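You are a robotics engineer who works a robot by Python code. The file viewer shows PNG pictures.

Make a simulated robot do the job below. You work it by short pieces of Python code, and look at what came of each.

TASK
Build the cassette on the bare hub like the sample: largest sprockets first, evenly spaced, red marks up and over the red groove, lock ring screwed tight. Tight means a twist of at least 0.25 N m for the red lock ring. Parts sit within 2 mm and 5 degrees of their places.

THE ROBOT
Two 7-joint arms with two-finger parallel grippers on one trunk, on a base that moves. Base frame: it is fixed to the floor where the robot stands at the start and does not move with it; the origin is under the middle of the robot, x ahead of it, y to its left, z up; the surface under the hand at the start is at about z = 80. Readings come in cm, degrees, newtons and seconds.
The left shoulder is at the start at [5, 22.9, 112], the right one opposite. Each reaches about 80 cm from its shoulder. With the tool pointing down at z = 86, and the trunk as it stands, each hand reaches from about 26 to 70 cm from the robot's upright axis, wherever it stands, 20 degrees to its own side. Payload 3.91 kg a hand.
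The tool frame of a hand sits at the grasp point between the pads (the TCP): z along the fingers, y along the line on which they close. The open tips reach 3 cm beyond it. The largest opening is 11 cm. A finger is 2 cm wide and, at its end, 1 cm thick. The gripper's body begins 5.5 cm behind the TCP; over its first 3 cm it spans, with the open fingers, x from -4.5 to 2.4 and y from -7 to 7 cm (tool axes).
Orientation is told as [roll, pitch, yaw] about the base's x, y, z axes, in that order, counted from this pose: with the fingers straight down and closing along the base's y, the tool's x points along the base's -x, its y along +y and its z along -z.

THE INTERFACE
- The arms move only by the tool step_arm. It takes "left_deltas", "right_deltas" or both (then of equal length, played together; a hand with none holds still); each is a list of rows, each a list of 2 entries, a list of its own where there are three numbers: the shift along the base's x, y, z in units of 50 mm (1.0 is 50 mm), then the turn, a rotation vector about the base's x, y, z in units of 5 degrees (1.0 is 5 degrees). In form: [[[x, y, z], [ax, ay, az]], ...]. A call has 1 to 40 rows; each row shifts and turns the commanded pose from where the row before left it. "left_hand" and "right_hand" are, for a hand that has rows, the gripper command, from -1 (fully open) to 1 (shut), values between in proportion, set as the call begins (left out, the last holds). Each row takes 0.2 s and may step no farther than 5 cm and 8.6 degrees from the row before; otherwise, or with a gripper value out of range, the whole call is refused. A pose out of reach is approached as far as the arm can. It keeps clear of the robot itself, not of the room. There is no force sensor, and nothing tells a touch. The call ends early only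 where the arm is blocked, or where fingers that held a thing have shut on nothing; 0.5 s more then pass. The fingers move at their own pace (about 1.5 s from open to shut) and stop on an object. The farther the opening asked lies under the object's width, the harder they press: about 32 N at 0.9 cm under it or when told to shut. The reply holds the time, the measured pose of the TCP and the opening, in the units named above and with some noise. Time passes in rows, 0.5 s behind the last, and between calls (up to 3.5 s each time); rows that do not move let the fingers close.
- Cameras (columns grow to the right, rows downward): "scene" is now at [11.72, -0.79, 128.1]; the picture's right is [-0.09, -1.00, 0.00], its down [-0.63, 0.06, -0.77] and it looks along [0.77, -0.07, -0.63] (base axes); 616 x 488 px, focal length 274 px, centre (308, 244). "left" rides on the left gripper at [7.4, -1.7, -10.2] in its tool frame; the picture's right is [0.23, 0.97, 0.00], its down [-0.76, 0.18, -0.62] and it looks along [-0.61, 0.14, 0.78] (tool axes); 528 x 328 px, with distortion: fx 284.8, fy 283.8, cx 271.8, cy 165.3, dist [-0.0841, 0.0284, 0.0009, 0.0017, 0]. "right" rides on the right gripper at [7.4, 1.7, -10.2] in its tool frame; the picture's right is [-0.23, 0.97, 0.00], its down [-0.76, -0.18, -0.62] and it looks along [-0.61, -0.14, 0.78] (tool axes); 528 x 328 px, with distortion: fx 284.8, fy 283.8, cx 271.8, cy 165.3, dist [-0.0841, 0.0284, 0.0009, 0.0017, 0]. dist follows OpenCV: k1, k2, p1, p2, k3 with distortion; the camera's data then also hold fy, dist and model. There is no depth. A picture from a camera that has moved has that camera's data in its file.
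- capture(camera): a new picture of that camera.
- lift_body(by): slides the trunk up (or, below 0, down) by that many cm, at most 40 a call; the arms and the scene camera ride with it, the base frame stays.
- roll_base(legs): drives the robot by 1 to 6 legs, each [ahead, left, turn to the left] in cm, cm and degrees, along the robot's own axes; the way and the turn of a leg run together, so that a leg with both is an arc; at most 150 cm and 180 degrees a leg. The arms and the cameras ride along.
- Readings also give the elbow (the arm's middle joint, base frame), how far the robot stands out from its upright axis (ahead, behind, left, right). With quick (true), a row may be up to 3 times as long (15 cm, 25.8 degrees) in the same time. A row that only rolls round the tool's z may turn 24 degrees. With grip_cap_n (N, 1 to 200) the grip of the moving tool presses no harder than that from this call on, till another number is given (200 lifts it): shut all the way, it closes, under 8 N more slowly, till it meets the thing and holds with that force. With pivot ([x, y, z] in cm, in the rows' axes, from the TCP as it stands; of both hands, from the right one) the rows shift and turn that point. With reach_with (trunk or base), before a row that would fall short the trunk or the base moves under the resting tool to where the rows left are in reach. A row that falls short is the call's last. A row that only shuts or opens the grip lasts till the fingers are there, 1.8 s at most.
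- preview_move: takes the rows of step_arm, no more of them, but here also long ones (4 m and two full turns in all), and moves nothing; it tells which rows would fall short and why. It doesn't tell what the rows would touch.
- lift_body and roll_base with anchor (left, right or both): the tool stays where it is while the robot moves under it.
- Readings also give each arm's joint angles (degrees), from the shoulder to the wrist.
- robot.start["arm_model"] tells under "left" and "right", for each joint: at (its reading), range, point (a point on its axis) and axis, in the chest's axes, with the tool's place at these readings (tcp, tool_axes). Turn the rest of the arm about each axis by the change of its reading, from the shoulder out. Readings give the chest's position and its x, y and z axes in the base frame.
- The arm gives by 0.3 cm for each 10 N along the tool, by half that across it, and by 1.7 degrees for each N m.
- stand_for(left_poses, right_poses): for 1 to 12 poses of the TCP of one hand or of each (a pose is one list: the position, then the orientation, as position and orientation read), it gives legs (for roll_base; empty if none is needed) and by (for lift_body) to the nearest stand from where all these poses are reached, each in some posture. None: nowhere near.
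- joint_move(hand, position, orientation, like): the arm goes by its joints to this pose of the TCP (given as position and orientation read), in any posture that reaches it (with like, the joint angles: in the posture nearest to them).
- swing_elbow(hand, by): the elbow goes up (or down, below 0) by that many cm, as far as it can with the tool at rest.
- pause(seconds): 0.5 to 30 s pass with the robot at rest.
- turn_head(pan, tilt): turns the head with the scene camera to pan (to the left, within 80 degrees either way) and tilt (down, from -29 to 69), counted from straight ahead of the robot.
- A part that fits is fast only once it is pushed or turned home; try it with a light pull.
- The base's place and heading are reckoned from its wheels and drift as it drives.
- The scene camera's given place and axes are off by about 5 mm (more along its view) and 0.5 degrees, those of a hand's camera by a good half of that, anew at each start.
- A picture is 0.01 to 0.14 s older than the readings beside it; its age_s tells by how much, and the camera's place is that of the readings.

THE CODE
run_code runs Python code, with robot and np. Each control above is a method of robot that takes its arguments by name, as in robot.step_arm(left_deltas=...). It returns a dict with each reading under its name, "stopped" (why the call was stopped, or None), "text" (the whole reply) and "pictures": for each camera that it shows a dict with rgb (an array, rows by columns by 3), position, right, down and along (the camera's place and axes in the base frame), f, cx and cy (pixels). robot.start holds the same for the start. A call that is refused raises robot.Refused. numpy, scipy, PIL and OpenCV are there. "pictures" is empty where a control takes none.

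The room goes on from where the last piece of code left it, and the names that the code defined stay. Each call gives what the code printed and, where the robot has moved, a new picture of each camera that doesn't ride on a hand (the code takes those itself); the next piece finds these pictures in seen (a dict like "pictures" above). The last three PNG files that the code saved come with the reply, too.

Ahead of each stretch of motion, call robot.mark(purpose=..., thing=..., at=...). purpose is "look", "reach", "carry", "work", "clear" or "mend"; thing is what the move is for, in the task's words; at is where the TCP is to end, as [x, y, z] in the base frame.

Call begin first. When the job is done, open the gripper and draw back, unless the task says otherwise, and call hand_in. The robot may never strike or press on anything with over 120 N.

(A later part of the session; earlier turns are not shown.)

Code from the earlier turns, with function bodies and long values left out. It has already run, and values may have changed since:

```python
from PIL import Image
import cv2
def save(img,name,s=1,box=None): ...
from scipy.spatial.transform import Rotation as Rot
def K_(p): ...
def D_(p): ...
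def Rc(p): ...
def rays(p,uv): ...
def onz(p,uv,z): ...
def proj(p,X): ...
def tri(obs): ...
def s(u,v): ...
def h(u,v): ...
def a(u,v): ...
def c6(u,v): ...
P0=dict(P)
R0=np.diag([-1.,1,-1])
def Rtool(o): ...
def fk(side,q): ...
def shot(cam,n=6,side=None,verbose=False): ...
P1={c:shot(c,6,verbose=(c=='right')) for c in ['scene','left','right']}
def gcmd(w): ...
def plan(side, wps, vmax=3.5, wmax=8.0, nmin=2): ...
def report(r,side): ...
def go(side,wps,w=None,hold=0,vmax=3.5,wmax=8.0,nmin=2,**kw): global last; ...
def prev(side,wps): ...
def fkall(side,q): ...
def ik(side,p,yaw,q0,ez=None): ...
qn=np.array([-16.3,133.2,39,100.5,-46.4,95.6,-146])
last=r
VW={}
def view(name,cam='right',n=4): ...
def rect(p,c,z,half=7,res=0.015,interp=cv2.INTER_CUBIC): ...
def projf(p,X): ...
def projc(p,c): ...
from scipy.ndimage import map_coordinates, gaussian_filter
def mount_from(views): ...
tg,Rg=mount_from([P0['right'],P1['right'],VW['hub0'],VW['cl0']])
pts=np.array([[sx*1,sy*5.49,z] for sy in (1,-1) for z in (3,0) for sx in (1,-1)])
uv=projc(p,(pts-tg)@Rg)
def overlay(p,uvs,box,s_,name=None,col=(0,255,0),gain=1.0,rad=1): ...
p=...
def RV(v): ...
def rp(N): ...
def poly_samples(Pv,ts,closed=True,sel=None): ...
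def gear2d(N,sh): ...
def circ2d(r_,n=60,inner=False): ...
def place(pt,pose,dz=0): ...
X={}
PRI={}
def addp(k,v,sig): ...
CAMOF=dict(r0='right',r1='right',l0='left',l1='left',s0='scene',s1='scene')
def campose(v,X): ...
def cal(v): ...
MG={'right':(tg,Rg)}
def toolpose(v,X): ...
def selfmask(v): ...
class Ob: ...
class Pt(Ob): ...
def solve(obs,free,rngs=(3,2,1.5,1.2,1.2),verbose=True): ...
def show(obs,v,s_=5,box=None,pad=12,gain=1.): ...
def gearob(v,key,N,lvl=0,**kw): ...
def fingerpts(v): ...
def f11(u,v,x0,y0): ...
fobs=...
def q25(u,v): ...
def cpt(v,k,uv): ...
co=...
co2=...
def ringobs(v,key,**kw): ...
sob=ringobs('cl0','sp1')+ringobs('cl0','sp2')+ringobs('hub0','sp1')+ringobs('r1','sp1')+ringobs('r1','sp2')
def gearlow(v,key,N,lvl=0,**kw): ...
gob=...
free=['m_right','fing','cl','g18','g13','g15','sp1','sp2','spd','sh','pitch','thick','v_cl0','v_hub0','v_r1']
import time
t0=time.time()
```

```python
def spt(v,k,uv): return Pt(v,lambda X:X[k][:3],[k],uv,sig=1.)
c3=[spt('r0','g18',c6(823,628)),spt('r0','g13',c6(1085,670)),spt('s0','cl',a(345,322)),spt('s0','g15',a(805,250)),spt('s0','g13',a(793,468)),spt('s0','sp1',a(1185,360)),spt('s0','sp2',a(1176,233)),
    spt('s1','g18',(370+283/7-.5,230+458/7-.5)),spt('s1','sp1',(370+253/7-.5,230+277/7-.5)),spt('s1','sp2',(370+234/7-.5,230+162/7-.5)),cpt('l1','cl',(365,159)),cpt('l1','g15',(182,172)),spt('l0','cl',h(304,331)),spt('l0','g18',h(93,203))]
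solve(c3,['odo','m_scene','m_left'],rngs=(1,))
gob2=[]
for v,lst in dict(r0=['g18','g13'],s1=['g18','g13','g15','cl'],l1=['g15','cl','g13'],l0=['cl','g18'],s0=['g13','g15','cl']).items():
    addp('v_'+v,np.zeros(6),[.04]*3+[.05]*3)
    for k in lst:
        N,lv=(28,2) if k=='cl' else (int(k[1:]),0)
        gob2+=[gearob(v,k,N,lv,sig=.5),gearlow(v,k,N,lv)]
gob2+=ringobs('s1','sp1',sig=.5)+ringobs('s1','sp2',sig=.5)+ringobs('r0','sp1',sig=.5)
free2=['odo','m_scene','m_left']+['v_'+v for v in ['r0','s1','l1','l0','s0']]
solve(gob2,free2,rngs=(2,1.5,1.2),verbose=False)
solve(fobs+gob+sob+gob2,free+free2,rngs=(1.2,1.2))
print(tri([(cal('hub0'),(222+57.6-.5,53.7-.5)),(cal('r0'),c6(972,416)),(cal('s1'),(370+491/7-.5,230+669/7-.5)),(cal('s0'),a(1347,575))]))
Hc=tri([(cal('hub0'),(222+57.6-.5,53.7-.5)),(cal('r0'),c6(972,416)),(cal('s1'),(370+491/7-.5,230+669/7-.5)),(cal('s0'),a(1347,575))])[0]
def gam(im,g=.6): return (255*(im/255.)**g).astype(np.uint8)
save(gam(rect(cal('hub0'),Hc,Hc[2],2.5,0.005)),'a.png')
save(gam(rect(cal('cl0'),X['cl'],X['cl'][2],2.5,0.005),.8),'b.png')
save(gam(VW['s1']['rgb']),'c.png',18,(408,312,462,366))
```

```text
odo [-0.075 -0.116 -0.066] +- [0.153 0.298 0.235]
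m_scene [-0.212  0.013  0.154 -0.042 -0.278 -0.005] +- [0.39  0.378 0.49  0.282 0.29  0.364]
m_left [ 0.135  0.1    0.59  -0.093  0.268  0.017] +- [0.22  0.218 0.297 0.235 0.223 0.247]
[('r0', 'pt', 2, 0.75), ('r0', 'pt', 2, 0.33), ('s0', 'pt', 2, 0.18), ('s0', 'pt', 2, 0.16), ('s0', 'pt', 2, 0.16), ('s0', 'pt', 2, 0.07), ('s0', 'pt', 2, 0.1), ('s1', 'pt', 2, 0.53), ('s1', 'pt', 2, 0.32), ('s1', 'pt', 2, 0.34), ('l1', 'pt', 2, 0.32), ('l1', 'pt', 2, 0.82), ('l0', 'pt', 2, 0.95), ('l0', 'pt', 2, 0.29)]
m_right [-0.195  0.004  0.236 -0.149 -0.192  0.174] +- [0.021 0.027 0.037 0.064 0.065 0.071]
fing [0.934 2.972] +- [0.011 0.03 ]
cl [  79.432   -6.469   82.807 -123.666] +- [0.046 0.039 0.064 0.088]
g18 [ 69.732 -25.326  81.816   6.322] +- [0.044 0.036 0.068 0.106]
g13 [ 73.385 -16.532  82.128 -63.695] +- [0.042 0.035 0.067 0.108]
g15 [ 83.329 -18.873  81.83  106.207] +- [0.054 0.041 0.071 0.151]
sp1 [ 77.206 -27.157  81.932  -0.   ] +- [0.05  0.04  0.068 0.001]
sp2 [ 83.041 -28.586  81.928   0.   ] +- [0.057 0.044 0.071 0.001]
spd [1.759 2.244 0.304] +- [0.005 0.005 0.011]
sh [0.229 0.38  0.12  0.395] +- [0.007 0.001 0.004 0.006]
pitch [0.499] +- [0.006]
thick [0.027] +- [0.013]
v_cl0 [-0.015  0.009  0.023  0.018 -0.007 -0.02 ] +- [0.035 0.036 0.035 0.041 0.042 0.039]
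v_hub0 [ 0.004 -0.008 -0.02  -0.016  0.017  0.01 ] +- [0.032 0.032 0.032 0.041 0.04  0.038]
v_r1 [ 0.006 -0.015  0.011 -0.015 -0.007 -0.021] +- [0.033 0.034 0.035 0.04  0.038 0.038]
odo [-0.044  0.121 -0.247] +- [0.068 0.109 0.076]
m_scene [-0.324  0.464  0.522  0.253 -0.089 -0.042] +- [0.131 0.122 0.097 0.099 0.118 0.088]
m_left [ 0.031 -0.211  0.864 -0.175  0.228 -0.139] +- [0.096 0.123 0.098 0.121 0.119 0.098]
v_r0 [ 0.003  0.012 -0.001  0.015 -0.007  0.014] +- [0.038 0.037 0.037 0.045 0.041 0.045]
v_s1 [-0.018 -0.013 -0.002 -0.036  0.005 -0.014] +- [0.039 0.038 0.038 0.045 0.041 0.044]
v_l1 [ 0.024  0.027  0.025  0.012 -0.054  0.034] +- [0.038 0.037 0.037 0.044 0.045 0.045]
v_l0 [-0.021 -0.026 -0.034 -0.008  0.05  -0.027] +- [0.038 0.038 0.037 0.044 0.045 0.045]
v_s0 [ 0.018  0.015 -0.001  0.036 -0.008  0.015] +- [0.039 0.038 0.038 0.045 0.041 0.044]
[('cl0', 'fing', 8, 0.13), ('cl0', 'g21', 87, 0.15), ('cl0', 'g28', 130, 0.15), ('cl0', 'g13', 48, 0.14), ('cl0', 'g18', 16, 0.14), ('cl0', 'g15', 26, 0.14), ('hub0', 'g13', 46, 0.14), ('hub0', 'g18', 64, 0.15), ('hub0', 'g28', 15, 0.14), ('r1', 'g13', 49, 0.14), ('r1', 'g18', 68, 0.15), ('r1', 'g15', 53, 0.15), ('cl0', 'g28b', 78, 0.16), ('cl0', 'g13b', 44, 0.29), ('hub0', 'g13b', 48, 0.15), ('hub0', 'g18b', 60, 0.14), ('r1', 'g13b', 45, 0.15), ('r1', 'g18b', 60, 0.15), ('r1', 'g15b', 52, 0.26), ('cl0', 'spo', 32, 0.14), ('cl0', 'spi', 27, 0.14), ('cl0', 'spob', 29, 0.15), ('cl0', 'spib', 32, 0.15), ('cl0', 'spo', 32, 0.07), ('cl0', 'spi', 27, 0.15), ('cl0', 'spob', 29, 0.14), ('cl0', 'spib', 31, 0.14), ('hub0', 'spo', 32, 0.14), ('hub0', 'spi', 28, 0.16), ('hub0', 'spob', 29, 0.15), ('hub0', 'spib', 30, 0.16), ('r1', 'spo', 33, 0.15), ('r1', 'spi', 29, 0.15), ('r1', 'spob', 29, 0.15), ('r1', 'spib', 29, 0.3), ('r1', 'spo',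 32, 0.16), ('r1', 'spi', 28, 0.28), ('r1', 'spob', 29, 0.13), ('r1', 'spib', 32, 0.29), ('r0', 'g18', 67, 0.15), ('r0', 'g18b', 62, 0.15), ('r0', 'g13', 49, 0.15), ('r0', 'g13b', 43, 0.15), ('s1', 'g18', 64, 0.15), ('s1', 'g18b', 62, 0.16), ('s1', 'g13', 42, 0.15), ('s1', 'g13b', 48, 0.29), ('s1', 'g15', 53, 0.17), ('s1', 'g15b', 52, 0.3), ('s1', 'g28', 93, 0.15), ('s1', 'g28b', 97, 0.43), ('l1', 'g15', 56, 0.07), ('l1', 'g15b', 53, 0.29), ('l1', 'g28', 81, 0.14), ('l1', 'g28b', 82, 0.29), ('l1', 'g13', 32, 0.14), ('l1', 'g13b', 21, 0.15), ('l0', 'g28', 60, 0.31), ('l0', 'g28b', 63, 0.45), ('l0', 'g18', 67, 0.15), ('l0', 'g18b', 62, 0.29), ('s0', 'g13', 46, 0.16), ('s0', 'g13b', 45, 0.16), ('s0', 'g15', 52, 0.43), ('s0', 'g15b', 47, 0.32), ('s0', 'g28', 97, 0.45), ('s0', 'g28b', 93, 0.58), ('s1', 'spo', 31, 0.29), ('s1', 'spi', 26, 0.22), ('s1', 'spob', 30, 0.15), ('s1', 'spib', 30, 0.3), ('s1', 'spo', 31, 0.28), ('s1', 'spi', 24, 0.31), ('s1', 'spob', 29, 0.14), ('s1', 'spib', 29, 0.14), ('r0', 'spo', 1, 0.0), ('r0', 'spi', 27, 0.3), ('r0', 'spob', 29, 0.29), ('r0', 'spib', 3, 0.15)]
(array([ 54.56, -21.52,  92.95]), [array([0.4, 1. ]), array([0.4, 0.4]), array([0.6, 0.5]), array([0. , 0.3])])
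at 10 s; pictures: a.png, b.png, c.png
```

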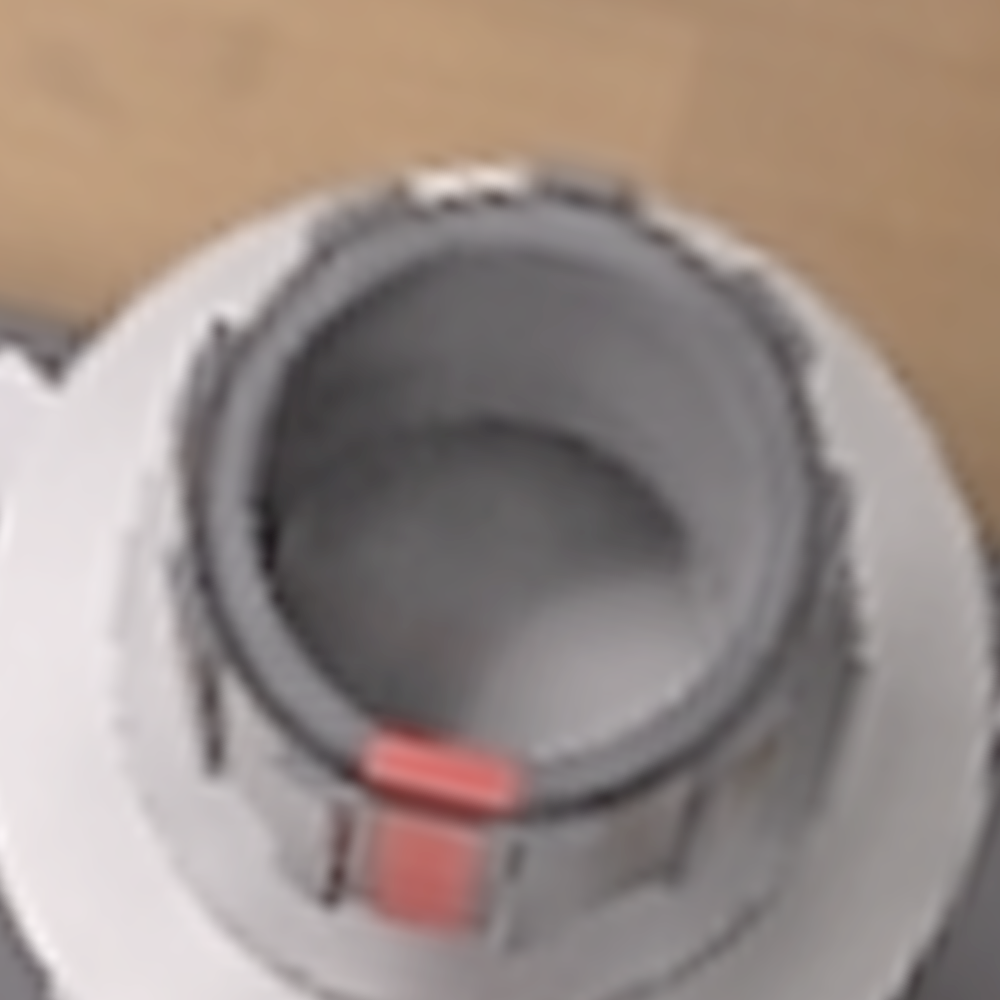

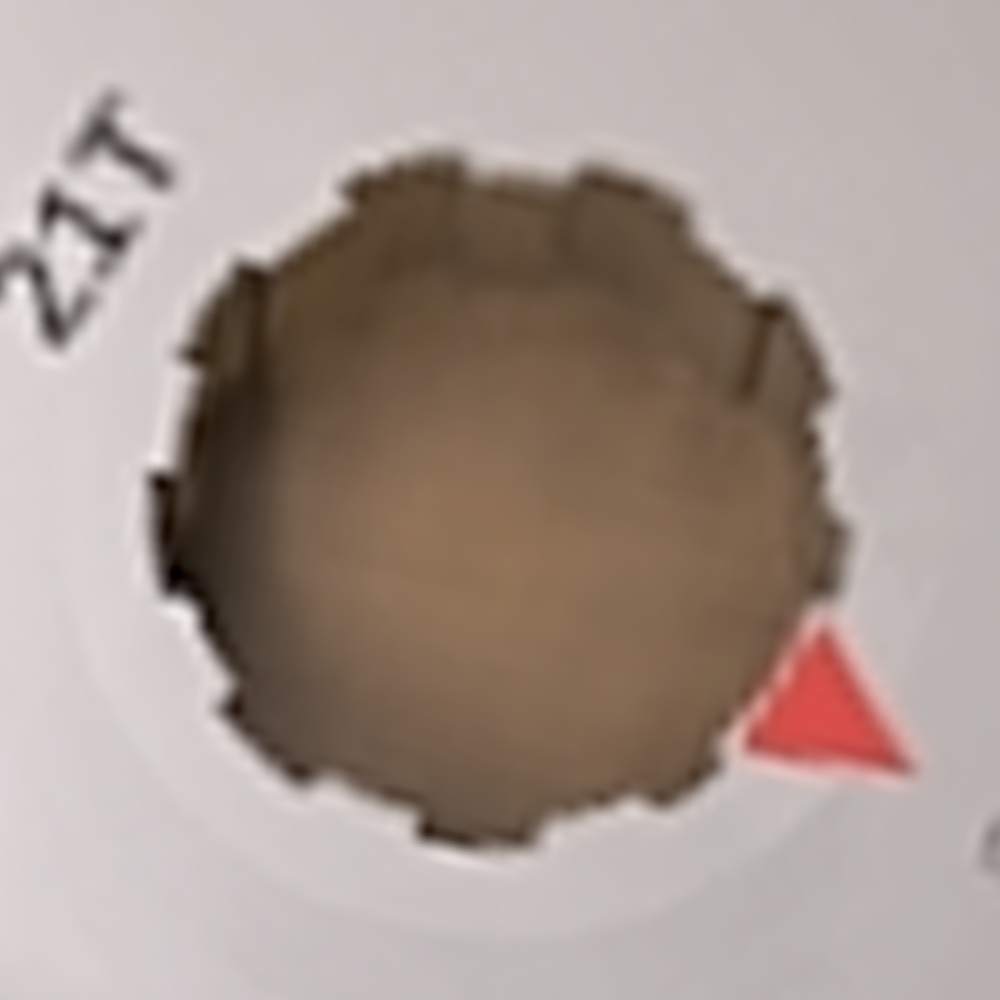

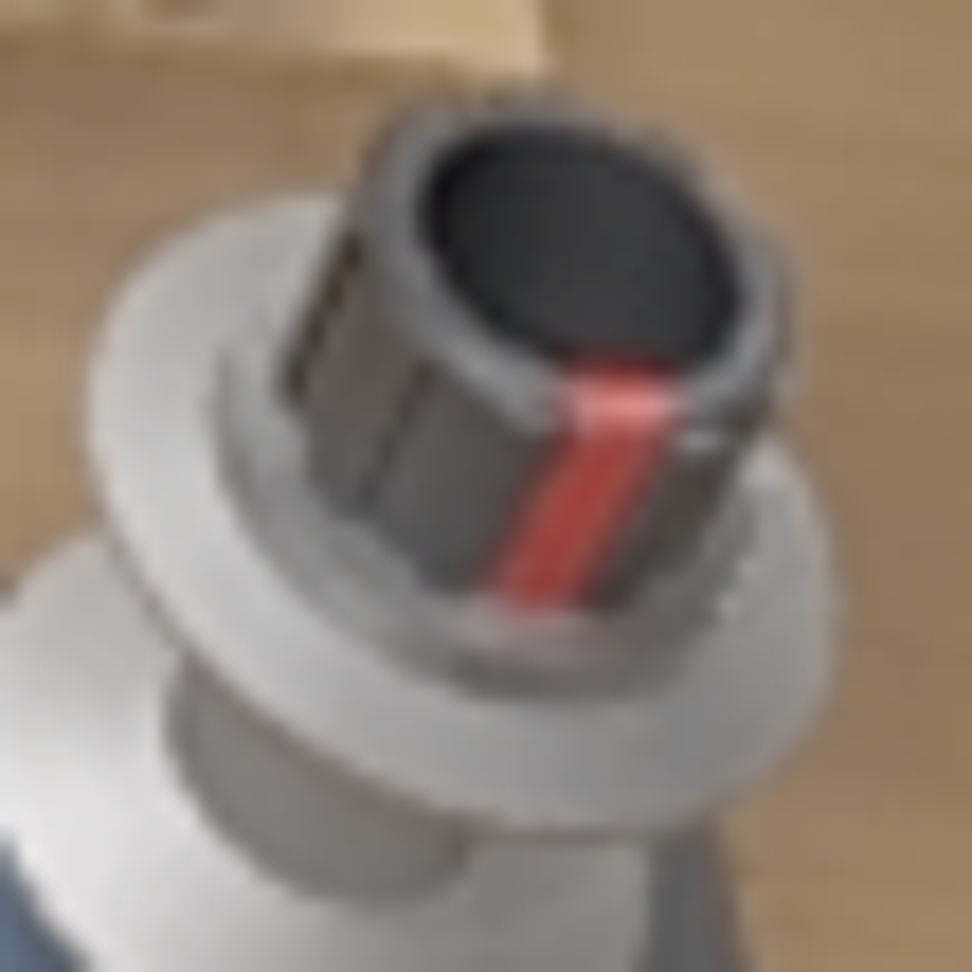

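```python
def tp(v):
    t,Rt=toolpose(v,X);e=Rot.from_matrix(Rt@R0).as_euler('xyz',degrees=True);p=VW[v]
    print(v,'tool(cam)',t,e,'read',p['tcp'],'fk',fkall('right',p['q'])[0],'cmd',p['cmd'],'err',t-p['cmd'][:3]);return t,e
def look(v,n=4):
    p=view(v,n=n);addp('v_'+v,np.zeros(6),[.04]*3+[.05]*3);tp(v);return p
def fitgear(v,key,N,init,cluster=False,tilt=.01,rngs=(3,2,1.5,1.2,1.2),verbose=True):
    init=np.r_[init,0,0][:6]
    addp(key,init,[1,1,1,10,tilt,tilt])
    ob=[gearob(v,key,N)]+([gearob(v,key,28,2),gearlow(v,key,28,2)] if cluster else [gearlow(v,key,N)])
    solve(ob,[key],rngs,verbose)
    t,Rt=toolpose(v,X);print('  in tool',np.round(Rt.T@(X[key][:3]-t),3))
    return ob
robot.mark(purpose="reach",thing="largest sprockets (the cluster)",at=[79.43,-6.47,85.43])
go('right',[(79.47,-6.41,88,0.6),(79.47,-6.41,85.58,0.6)],w=9.8,vmax=2.0)
p=look('cl1')
ob_cl1=fitgear('cl1','cl_1',21,X['cl'],True)
save(show(ob_cl1,'cl1',4,pad=30),'a.png')
```

```text
t 11.2 stop None pos [79.5, -6.42, 85.66] ori [0.2, 0.2, 0.4] w 9.8 q [88.0, 8.7, -102.7, 52.5, -83.6, 78.4, -136.7] elb [57.0, -25.63, 110.43] chest [20.77, 0.01, 111.99] | cmd [79.47 -6.41 85.58] 0.6
cl1 cam in tool [  7.33   1.75 -10.17] [-61.   -14.28  77.94] [-22.48  97.44   0.25]
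cl1 tool(cam) [79.48 -6.38 85.57] [0.07 0.01 0.65] read [79.5  -6.42 85.66] fk [79.52 -6.43 85.72] cmd [79.47 -6.41 85.58  0.6 ] err [ 0.01  0.03 -0.01]
cl_1 [  79.341   -6.328   82.719 -123.581   -0.002    0.   ] +- [0.005 0.002 0.007 0.022 0.01  0.01 ]
[('cl1', 'g21', 90, 0.15), ('cl1', 'g28', 105, 0.15), ('cl1', 'g28b', 41, 0.15)]
  in tool [0.14 0.06 2.85]
at 11 s; pictures: scene, a.png
```

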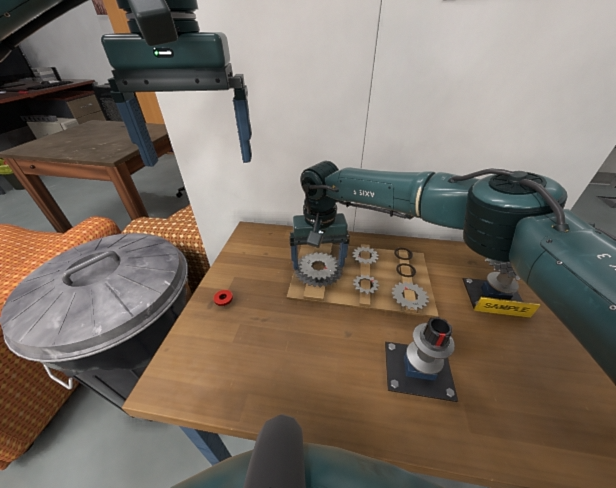

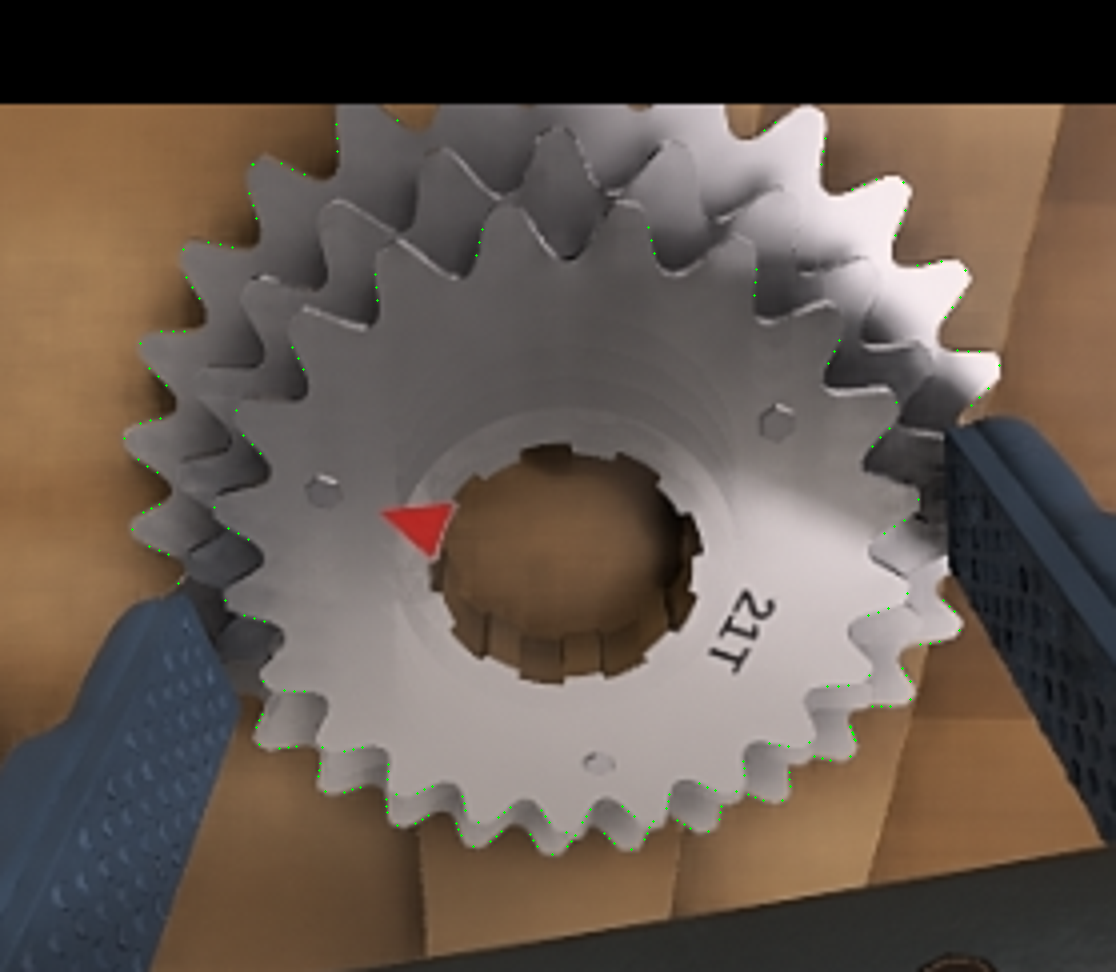

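```python
go('right',[(79.35,-6.37,85.36,0.65)],nmin=1)
def grip(side,w,rows=1,**kw):
    global last
    last=robot.step_arm(**{side+'_deltas':[[[0,0,0],[0,0,0]]]*rows,side+'_hand':gcmd(w)},**kw);report(last,side);return last
r=grip('right',7.5)
p=look('cl2')
ob_cl2=fitgear('cl2','cl_2',21,X['cl'],True,tilt=3)
save(show(ob_cl2,'cl2',4,pad=30),'a.png')
print(robot.preview_move(right_deltas=[[[0,0,1],[0,0,0]]]).keys())
```

```text
t 11.7 stop None pos [79.44, -6.42, 85.5] ori [0.1, 0.1, 0.3] w 9.8 q [87.8, 8.7, -102.8, 52.7, -83.8, 78.2, -136.4] elb [56.89, -25.18, 110.25] chest [20.73, 0.01, 112.0] | cmd [79.35 -6.37 85.36] 0.65
t 12.5 stop None pos [79.44, -6.4, 85.51] ori [0.1, 0.1, 0.3] w 8.89 q [87.8, 8.7, -102.8, 52.8, -83.8, 78.2, -136.4] elb [56.89, -25.18, 110.25] chest [20.75, 0.02, 111.99] | cmd [79.35 -6.37 85.36] 0.65
cl2 cam in tool [  7.32   1.69 -10.25] [-60.94 -14.27  77.98] [-22.58  97.42   0.17]
cl2 tool(cam) [79.43 -6.42 85.5 ] [ 0.02 -0.06  0.49] read [79.44 -6.4  85.51] fk [79.39 -6.35 85.47] cmd [79.35 -6.37 85.36  0.65] err [ 0.08 -0.05  0.14]
cl_2 [  79.399   -6.441   82.803 -123.708   -0.074    0.053] +- [0.005 0.003 0.007 0.027 0.072 0.064]
[('cl2', 'g21', 86, 0.15), ('cl2', 'g28', 103, 0.15), ('cl2', 'g28b', 38, 0.29)]
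  in tool [ 0.03 -0.02  2.7 ]
dict_keys(['stopped', 'text', 'every row is in reach', 'pictures'])
at 13 s; pictures: scene, a.png
```

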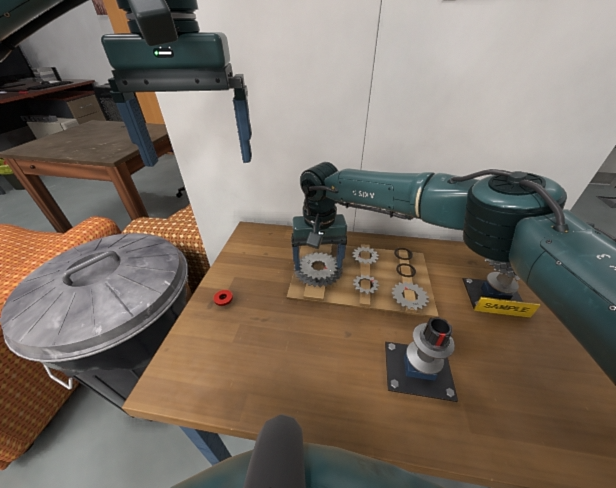

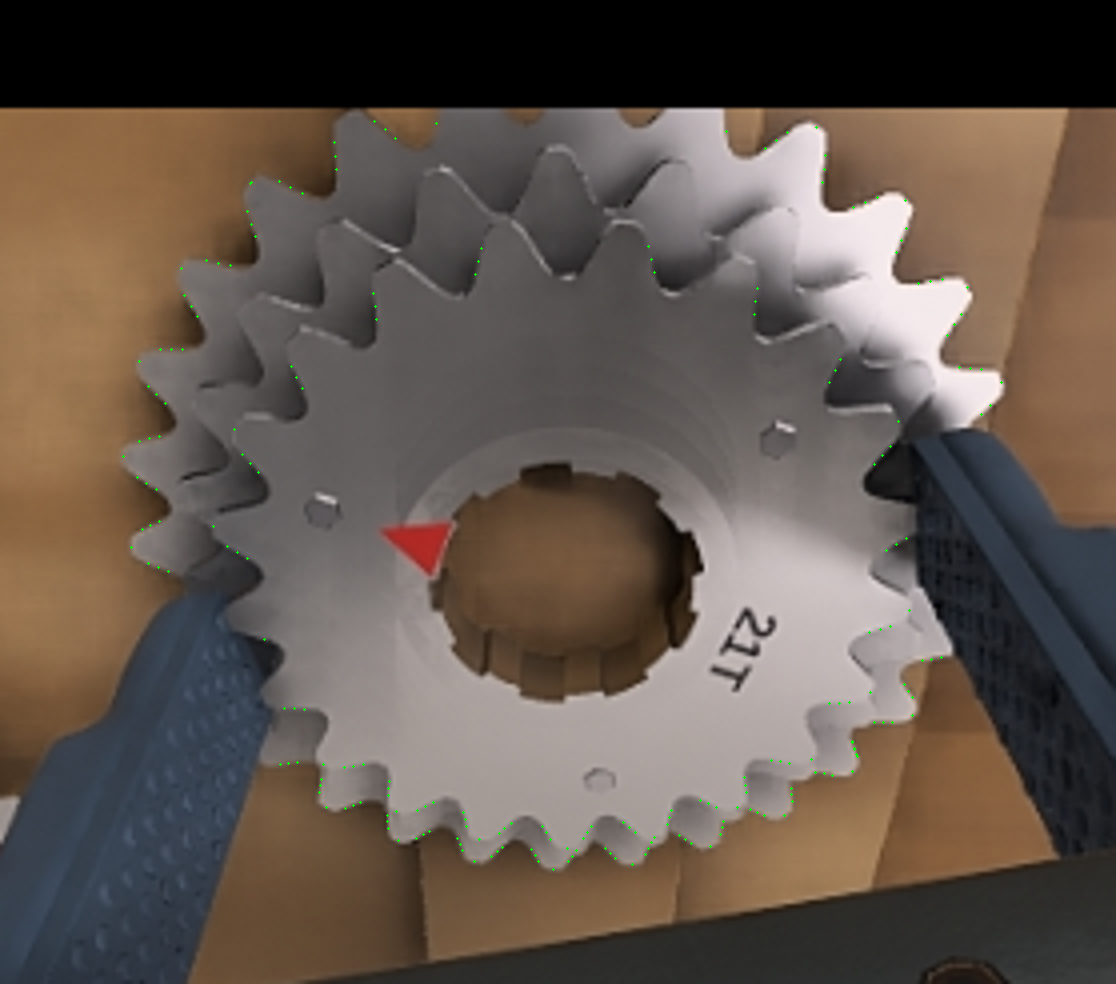

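```python
def true_mount(side='right'):
    tg_,Rg_=MG[side];m=X['m_'+side];return tg_+Rg_@m[:3],Rg_@RV(m[3:])
def simproj(pose,Pw,side='right'):
    tm,Rm=true_mount(side);Rt=Rtool([0,0,pose[3]])
    return projc(VW['cl2'],(((np.asarray(Pw)-pose[:3])@Rt)-tm)@Rm)
ring=place(circ2d(1.6,30),np.r_[Hc,0])[0];fl=place(circ2d(2.9,30),np.r_[Hc,0],-3.7)[0]
uvs=[]
for pose in [(66,-14.5,99.5,-45),(63,-16.5,99.5,-58),(61,-15,100,-60),(58.5,-13,100,-60)]:
    u_=simproj(np.array(pose),ring);print(pose,u_.mean(0));uvs+=list(u_)
overlay(VW['cl2'],uvs,(0,0,528,328),2.5,'a.png',rad=2)
```

```text
(66, -14.5, 99.5, -45) [68.34 92.13]
(63, -16.5, 99.5, -58) [134.19 119.36]
(61, -15, 100, -60) [166.5  143.52]
(58.5, -13, 100, -60) [196.68 170.85]
at 13 s; pictures: a.png
```

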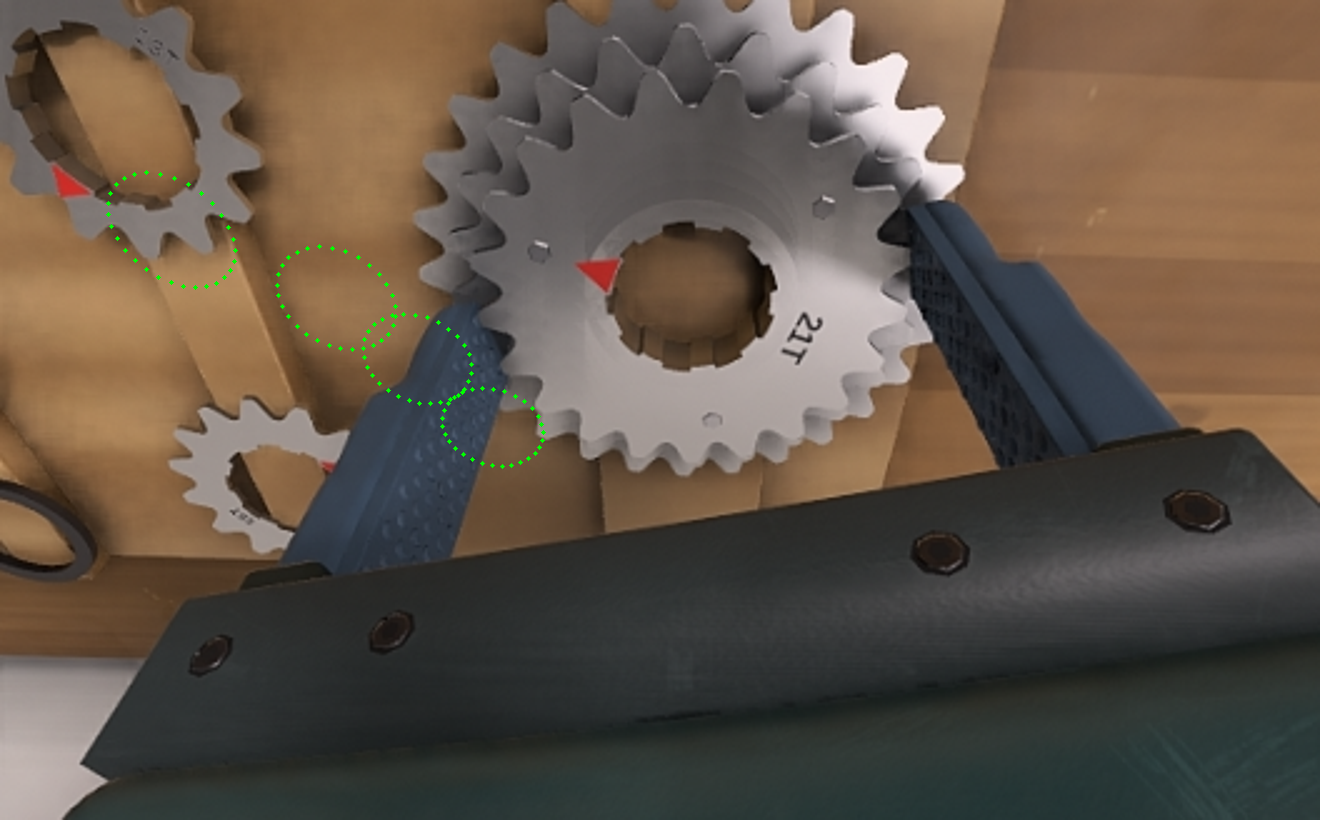

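```python
robot.mark(purpose="carry",thing="largest sprockets (the cluster) onto the hub",at=[54.56,-21.52,93.8])
go('right',[(79.35,-6.37,88.5,0.65),(76,-8.5,94,-12),(70,-12.5,98.5,-36),(63.3,-16.8,99.0,-58)],vmax=2.5)
p=look('cl3')
t,Rt=toolpose('cl3',X)
ob_cl3=fitgear('cl3','cl_3',21,np.r_[t+Rt@[.03,-.02,2.7],-124.2-58],True,tilt=3)
save(show(ob_cl3,'cl3',2.5,box=(0,0,528,328)),'a.png')
save(gam(rect(cal('cl3'),Hc,Hc[2],2.5,0.005)),'b.png')
```

```text
t 15.6 stop None pos [63.24, -16.78, 98.83] ori [0.3, 0.2, -58.2] w 8.89 q [110.0, 44.2, -103.4, 110.2, -76.4, 85.7, -57.7] elb [48.47, -43.03, 119.59] chest [20.77, 0.01, 112.04] | cmd [ 63.3 -16.8  99. ] -58.0
cl3 cam in tool [  7.39   1.79 -10.5 ] [-60.86 -14.27  78.05] [-22.76  97.38   0.05]
cl3 tool(cam) [ 63.26 -16.66  99.05] [  0.3    0.08 -58.12] read [ 63.24 -16.78  98.83] fk [ 63.22 -16.71  98.96] cmd [ 63.3 -16.8  99.  -58. ] err [-0.04  0.14  0.05]
cl_3 [  63.233  -16.627   96.359 -182.316    0.209   -0.159] +- [0.003 0.005 0.007 0.028 0.07  0.076]
[('cl3', 'g21', 83, 0.15), ('cl3', 'g28', 97, 0.15), ('cl3', 'g28b', 38, 0.59)]
  in tool [ 0.04 -0.02  2.69]
at 16 s; pictures: scene, a.png, b.png
```

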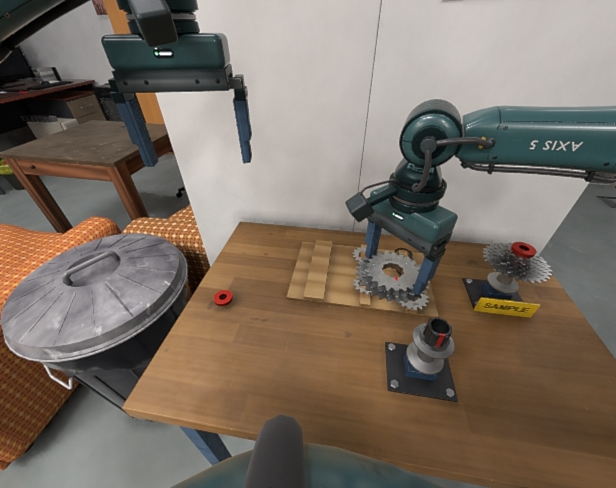

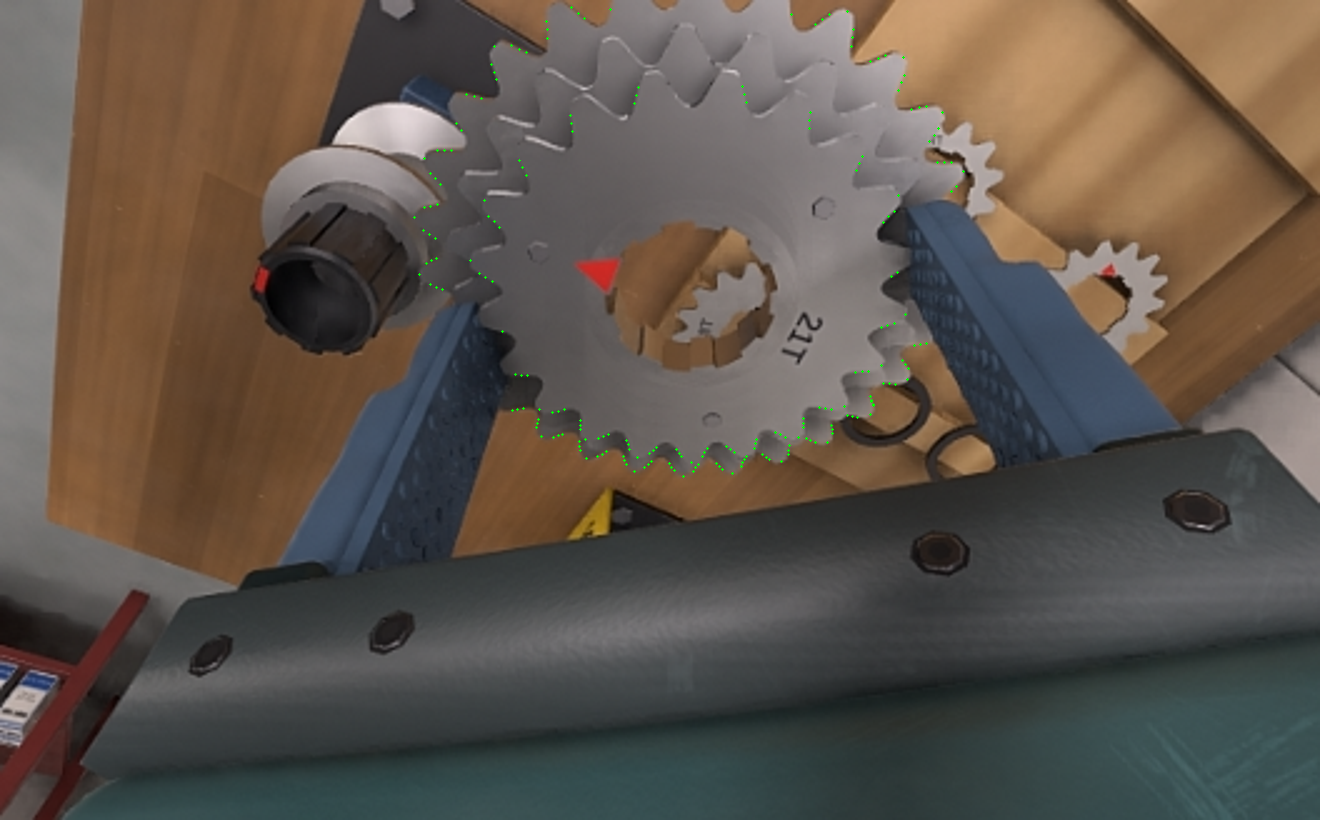

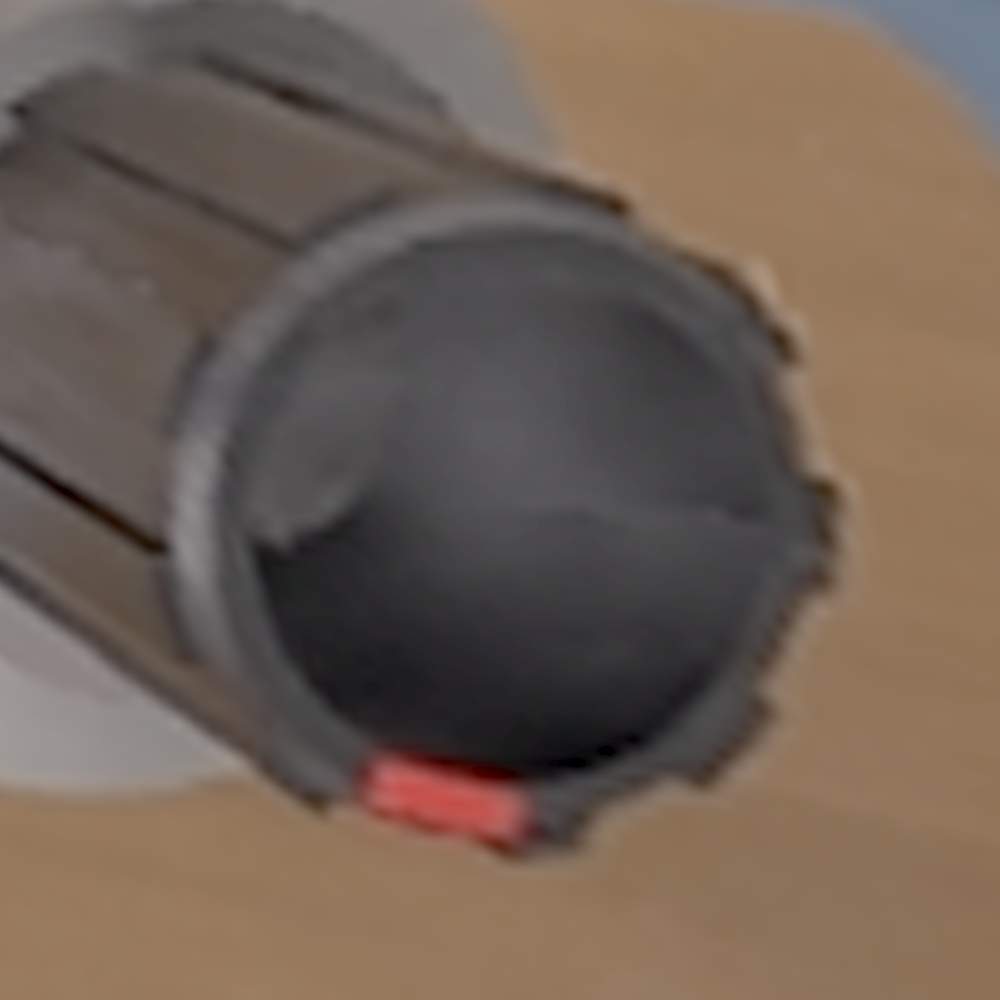

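```python
def fuse(v):
    p=VW[v]
    if 'raw' not in p: p['raw']=(p['position'].copy(),Rc(p))
    tc,Rr=p['raw'];Rt1=Rr@Rg.T;t1=tc-Rt1@tg
    t2,Rt2=p['tcp'],Rtool(p['ori']);t3,Rt3,_=fkall('right',p['q'])
    p['d_fk']=np.r_[(t1+t2)/2-t3,np.degrees((Rot.from_matrix([Rt1,Rt2]).mean()*Rot.from_matrix(Rt3).inv()).as_rotvec())]
    t3=t3+FKOFF[:3];Rt3=RV(FKOFF[3:])@Rt3
    t=.2*t1+.25*t2+.55*t3;Rt=Rot.from_matrix([Rt1,Rt2,Rt3]).mean(weights=[.25,.2,.55]).as_matrix()
    Rn=Rt@Rg;p.update(position=t+Rt@tg,right=Rn[:,0],down=Rn[:,1],along=Rn[:,2],Rc=Rn)
FKOFF=np.zeros(6)
VW['r1']['q']=qn;VW['r1']['cmd']=np.array([59.22,-28.98,118.07,.5])
RVs=['r1','hub0','cl0','cl1','cl2','cl3']
for v in RVs: fuse(v);print(v,VW[v]['d_fk'])
FKOFF=np.mean([VW[v]['d_fk'] for v in RVs],0);print(FKOFF)
for v in RVs: fuse(v);addp('v_'+v,np.zeros(6),[.035]*3+[.05]*3)
addp('hub',[54.56,-21.54,92.95,167],[1,1,1,10])
addp('hd',[1.25,1.5,2.9,-3.75,2.1,-3.0],[.2,.2,.3,.5,.3,.5])
addp('hs',[1.6,1.72,8.,19.,-.12],[.1,.1,3,3,.2]);addp('hm',[1.26,1.52,.38],[.1,.1,.1])
def spline2d(ri,ro,hw,kw):
    seg=[(kw,20+hw)]+[(c-hw,c+hw) for c in range(60,301,40)]+[(340-hw,360-kw)]
    P_=[];T_=[]
    def e(a_): a_=np.radians(a_);return np.array([np.cos(a_),np.sin(a_)])
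    for i,(a0,a1) in enumerate(seg):
        P_.append(e(a0)*(ri+ro)/2);T_.append(e(a0));P_.append(e(a1)*(ri+ro)/2);T_.append(-e(a1))
        for t in (.25,.5,.75): a_=a0+(a1-a0)*t;P_.append(e(a_)*ro);T_.append(e(a_+90))
        a2=seg[i+1][0] if i<8 else 360+kw
        for t in (.3,.5,.7): a_=a1+(a2-a1)*t;P_.append(e(a_)*ri);T_.append(e(a_+90))
    return np.array(P_),np.array(T_)
def mark2d(m): 
    Pv=np.array([[m[0],-m[2]],[m[1],-m[2]],[m[1],m[2]],[m[0],m[2]]]);return poly_samples(Pv,[.3,.4,.5,.6,.7])
def hubobs(v,key='hub',parts='iofsm',sig=.35,keep=None,mask=False):
    kw=dict(sig=sig,keep=keep,mask=mask);o=[]
    def notmark(Pw,uv):
        d=Pw[:,:2]-X[key][:2];an=(np.degrees(np.arctan2(d[:,1],d[:,0]))-X[key][3]+180)%360-180
        return (np.abs(an)>20)&(keep(Pw,uv) if keep else True)
    k2=dict(kw,keep=notmark)
    if 'i' in parts: o.append(Ob(v,lambda X:place(circ2d(X['hd'][0],inner=True),X[key]),[key,'hd'],face='all',name='hi',thr=3,**k2))
    if 'o' in parts: o.append(Ob(v,lambda X:place(circ2d(X['hd'][1]),X[key]),[key,'hd'],face='all',name='ho',thr=3,pol=-1 if v=='hub0x' else 0,**k2))
    if 'f' in parts: o.append(Ob(v,lambda X:place(circ2d(X['hd'][2],90),X[key],X['hd'][3]),[key,'hd'],face='all',name='hf',**kw))
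    if 'h' in parts: o.append(Ob(v,lambda X:place(circ2d(X['hd'][4],60),X[key],X['hd'][5]),[key,'hd'],face='all',name='hh',**kw))
    if 's' in parts: o.append(Ob(v,lambda X:place(spline2d(*X['hs'][:4]),X[key],X['hs'][4]),[key,'hs'],name='hs',**k2))
    if 'm' in parts: o.append(Ob(v,lambda X:place(mark2d(X['hm']),X[key],.01),[key,'hm'],face='all',name='hm',**kw))
    return o
def notheld(v,key,r_,dz):
    def f(Pw,uv):
        t,_=campose(v,X);z=X[key][2]+dz;Q=t+(Pw-t)*((z-t[2])/(Pw[:,2]-t[2]))[:,None]
        return np.linalg.norm(Q[:,:2]-X[key][:2],axis=1)>r_
    return f
nh=notheld('cl3','cl_3',6.1,-1)
hob=hubobs('hub0',parts='ifsm')+hubobs('cl3',parts='ifsm',keep=nh)+hubobs('r0',parts='if',sig=.5)+hubobs('s1',parts='if',sig=.6)
gob3=[gearob('cl1','cl',21),gearob('cl1','cl',28,2),gearlow('cl1','cl',28,2)]
for v in ['cl1','cl2']: gob3+=[gearob(v,'g13',13),gearob(v,'g15',15),gearlow(v,'g15',15),gearlow(v,'g13',13)]
gob3+=[gearob('cl3','g15',15,keep=nh),gearob('cl3','g13',13,keep=nh),gearlow('cl3','g15',15,keep=nh),gearlow('cl3','g13',13,keep=nh)]+ringobs('cl3','sp1',keep=nh)+ringobs('cl3','sp2',keep=nh)
hk=['hub','hd','hs','hm']
solve(hob,hk,rngs=(3,2,1.5),verbose=False)
gr0=[o for o in gob2 if o.v in('r0','s1')]
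ALL=fobs+gob+sob+gr0+gob3+hob;FREE=free+['odo','v_r0','m_scene','v_cl1','v_cl2','v_cl3']+hk
solve(ALL,FREE,rngs=(1.5,1.2,1.2))
save(np.hstack([gam(show(hob,'hub0',9,box=(235,0,320,85))),gam(show(hob,'cl3',9,box=(95,58,180,143)))]),'a.png')
save(np.hstack([gam(show(hob,'r0',14,box=(322,94,372,144))),gam(show(hob,'s1',14,box=(409,313,459,363)))]),'b.png')
```

```text
r1 [ 0.06 -0.01 -0.09  0.02  0.05  0.1 ]
hub0 [ 0.05 -0.04 -0.04  0.03  0.08  0.04]
cl0 [ 0.1  -0.03 -0.03  0.05  0.07  0.02]
cl1 [-0.03  0.02 -0.1   0.08  0.19  0.02]
cl2 [ 0.04 -0.07  0.03  0.09  0.11 -0.14]
cl3 [ 0.03 -0.01 -0.02  0.11 -0.07 -0.12]
[ 0.04 -0.02 -0.04  0.06  0.07 -0.01]
m_right [-0.224  0.001  0.225 -0.148 -0.082  0.112] +- [0.016 0.024 0.036 0.04  0.047 0.057]
fing [0.936 2.977] +- [0.011 0.03 ]
cl [  79.388   -6.402   82.787 -123.588] +- [0.027 0.022 0.048 0.072]
g18 [ 69.716 -25.307  81.756   6.453] +- [0.03  0.025 0.052 0.099]
g13 [ 73.359 -16.497  82.074 -63.605] +- [0.025 0.022 0.05  0.084]
g15 [ 83.326 -18.818  81.766 106.321] +- [0.033 0.027 0.051 0.099]
sp1 [ 77.203 -27.125  81.87    0.   ] +- [0.033 0.027 0.051 0.001]
sp2 [ 83.048 -28.547  81.861  -0.   ] +- [0.038 0.031 0.053 0.001]
spd [1.761 2.246 0.308] +- [0.005 0.005 0.011]
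sh [0.236 0.38  0.121 0.391] +- [0.005 0.001 0.003 0.004]
pitch [0.5] +- [0.003]
thick [0.013] +- [0.009]
v_cl0 [-0.03  -0.008  0.012  0.011  0.034 -0.038] +- [0.021 0.021 0.02  0.034 0.037 0.03 ]
v_hub0 [-0.008 -0.001 -0.047 -0.024  0.015  0.021] +- [0.025 0.026 0.025 0.036 0.032 0.034]
v_r1 [-0.008 -0.008 -0.005 -0.013  0.021  0.009] +- [0.029 0.03  0.03  0.038 0.035 0.036]
odo [-0.105 -0.032 -0.167] +- [0.076 0.088 0.077]
v_r0 [-0.001 -0.    -0.002  0.016  0.013 -0.002] +- [0.04  0.04  0.036 0.045 0.036 0.049]
m_scene [ 0.015  0.454  0.29   0.213 -0.449 -0.024] +- [0.078 0.08  0.064 0.064 0.069 0.067]
v_cl1 [ 0.001 -0.035 -0.016 -0.011 -0.005  0.031] +- [0.021 0.021 0.021 0.036 0.037 0.031]
v_cl2 [-0.     0.021  0.02  -0.018 -0.022 -0.014] +- [0.022 0.023 0.024 0.045 0.043 0.039]
v_cl3 [ 0.046  0.033  0.04  -0.007 -0.06  -0.001] +- [0.023 0.023 0.023 0.038 0.036 0.032]
hub [ 54.515 -21.574  92.931 166.454] +- [0.025 0.028 0.049 0.187]
hd [ 1.291  1.5    3.    -3.545  2.1   -3.   ] +- [0.003 0.2   0.005 0.012 0.3   0.5  ]
hs [ 1.622  1.739 10.298 19.    -0.144] +- [0.008 0.008 0.27  3.    0.015]
hm [1.28  1.497 0.374] +- [0.008 0.008 0.006]
[('cl0', 'fing', 8, 0.12), ('cl0', 'g21', 86, 0.13), ('cl0', 'g28', 130, 0.16), ('cl0', 'g13', 48, 0.14), ('cl0', 'g18', 16, 0.18), ('cl0', 'g15', 26, 0.14), ('hub0', 'g13', 46, 0.14), ('hub0', 'g18', 64, 0.15), ('hub0', 'g28', 15, 0.17), ('r1', 'g13', 49, 0.13), ('r1', 'g18', 68, 0.15), ('r1', 'g15', 56, 0.16), ('cl0', 'g28b', 78, 0.22), ('cl0', 'g13b', 44, 0.24), ('hub0', 'g13b', 48, 0.17), ('hub0', 'g18b', 60, 0.16), ('r1', 'g13b', 45, 0.14), ('r1', 'g18b', 60, 0.17), ('r1', 'g15b', 52, 0.26), ('cl0', 'spo', 32, 0.14), ('cl0', 'spi', 27, 0.14), ('cl0', 'spob', 29, 0.14), ('cl0', 'spib', 32, 0.15), ('cl0', 'spo', 32, 0.13), ('cl0',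 'spi', 27, 0.14), ('cl0', 'spob', 29, 0.13), ('cl0', 'spib', 32, 0.15), ('hub0', 'spo', 32, 0.14), ('hub0', 'spi', 28, 0.16), ('hub0', 'spob', 29, 0.14), ('hub0', 'spib', 30, 0.16), ('r1', 'spo', 33, 0.14), ('r1', 'spi', 29, 0.16), ('r1', 'spob', 29, 0.15), ('r1', 'spib', 29, 0.29), ('r1', 'spo', 32, 0.15), ('r1', 'spi', 28, 0.29), ('r1', 'spob', 29, 0.13), ('r1', 'spib', 32, 0.3), ('r0', 'g18', 67, 0.15), ('r0', 'g18b', 62, 0.15), ('r0', 'g13', 49, 0.16), ('r0', 'g13b', 43, 0.13), ('s1', 'g18', 64, 0.15), ('s1', 'g18b', 62, 0.16), ('s1', 'g13', 42, 0.28), ('s1', 'g13b', 48, 0.17), ('s1', 'g15', 52, 0.29), ('s1', 'g15b', 52, 0.3), ('s1', 'g28', 92, 0.23), ('s1', 'g28b', 96, 0.37), ('s1', 'spo', 31, 0.29), ('s1', 'spi', 26, 0.29), ('s1', 'spob', 29, 0.16), ('s1', 'spib', 30, 0.3), ('s1', 'spo', 31, 0.29), ('s1', 'spi', 25, 0.32), ('s1', 'spob', 30, 0.13), ('s1', 'spib', 29, 0.14), ('r0', 'spo', 1, 0.01), ('r0', 'spi', 26, 0.29), ('r0', 'spob', 29, 0.28), ('r0', 'spib', 3, 0.14), ('cl1', 'g21', 90, 0.1), ('cl1', 'g28', 104, 0.13), ('cl1', 'g28b', 40, 0.18), ('cl1', 'g13', 25, 0.09), ('cl1', 'g15', 28, 0.09), ('cl1', 'g15b', 24, 0.08), ('cl1', 'g13b', 27, 0.31), ('cl2', 'g13', 28, 0.13), ('cl2', 'g15', 32, 0.12), ('cl2', 'g15b', 27, 0.13), ('cl2', 'g13b', 28, 0.26), ('cl3', 'g15', 26, 0.02), ('cl3', 'g13', 15, 0.13), ('cl3', 'g15b', 24, 0.14), ('cl3', 'g13b', 11, 0.16), ('cl3', 'spo', 28, 0.13), ('cl3', 'spi', 5, 0.45), ('cl3', 'spob', 5, 0.13), ('cl3', 'spib', 26, 0.15), ('cl3', 'spi', 13, 0.15), ('cl3', 'spob', 14, 0.14), ('hub0', 'hi', 50, 0.13), ('hub0', 'hf', 87, 0.31), ('hub0', 'hs', 40, 0.15), ('hub0', 'hm', 20, 0.15), ('cl3', 'hi', 40, 0.15), ('cl3', 'hf', 39, 0.17), ('cl3', 'hs', 35, 0.27), ('cl3', 'hm', 20, 0.14), ('r0', 'hi', 53, 0.28), ('r0', 'hf', 80, 0.15), ('s1',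 'hi', 53, 0.43), ('s1', 'hf', 74, 0.16)]
at 16 s; pictures: a.png, b.png
```

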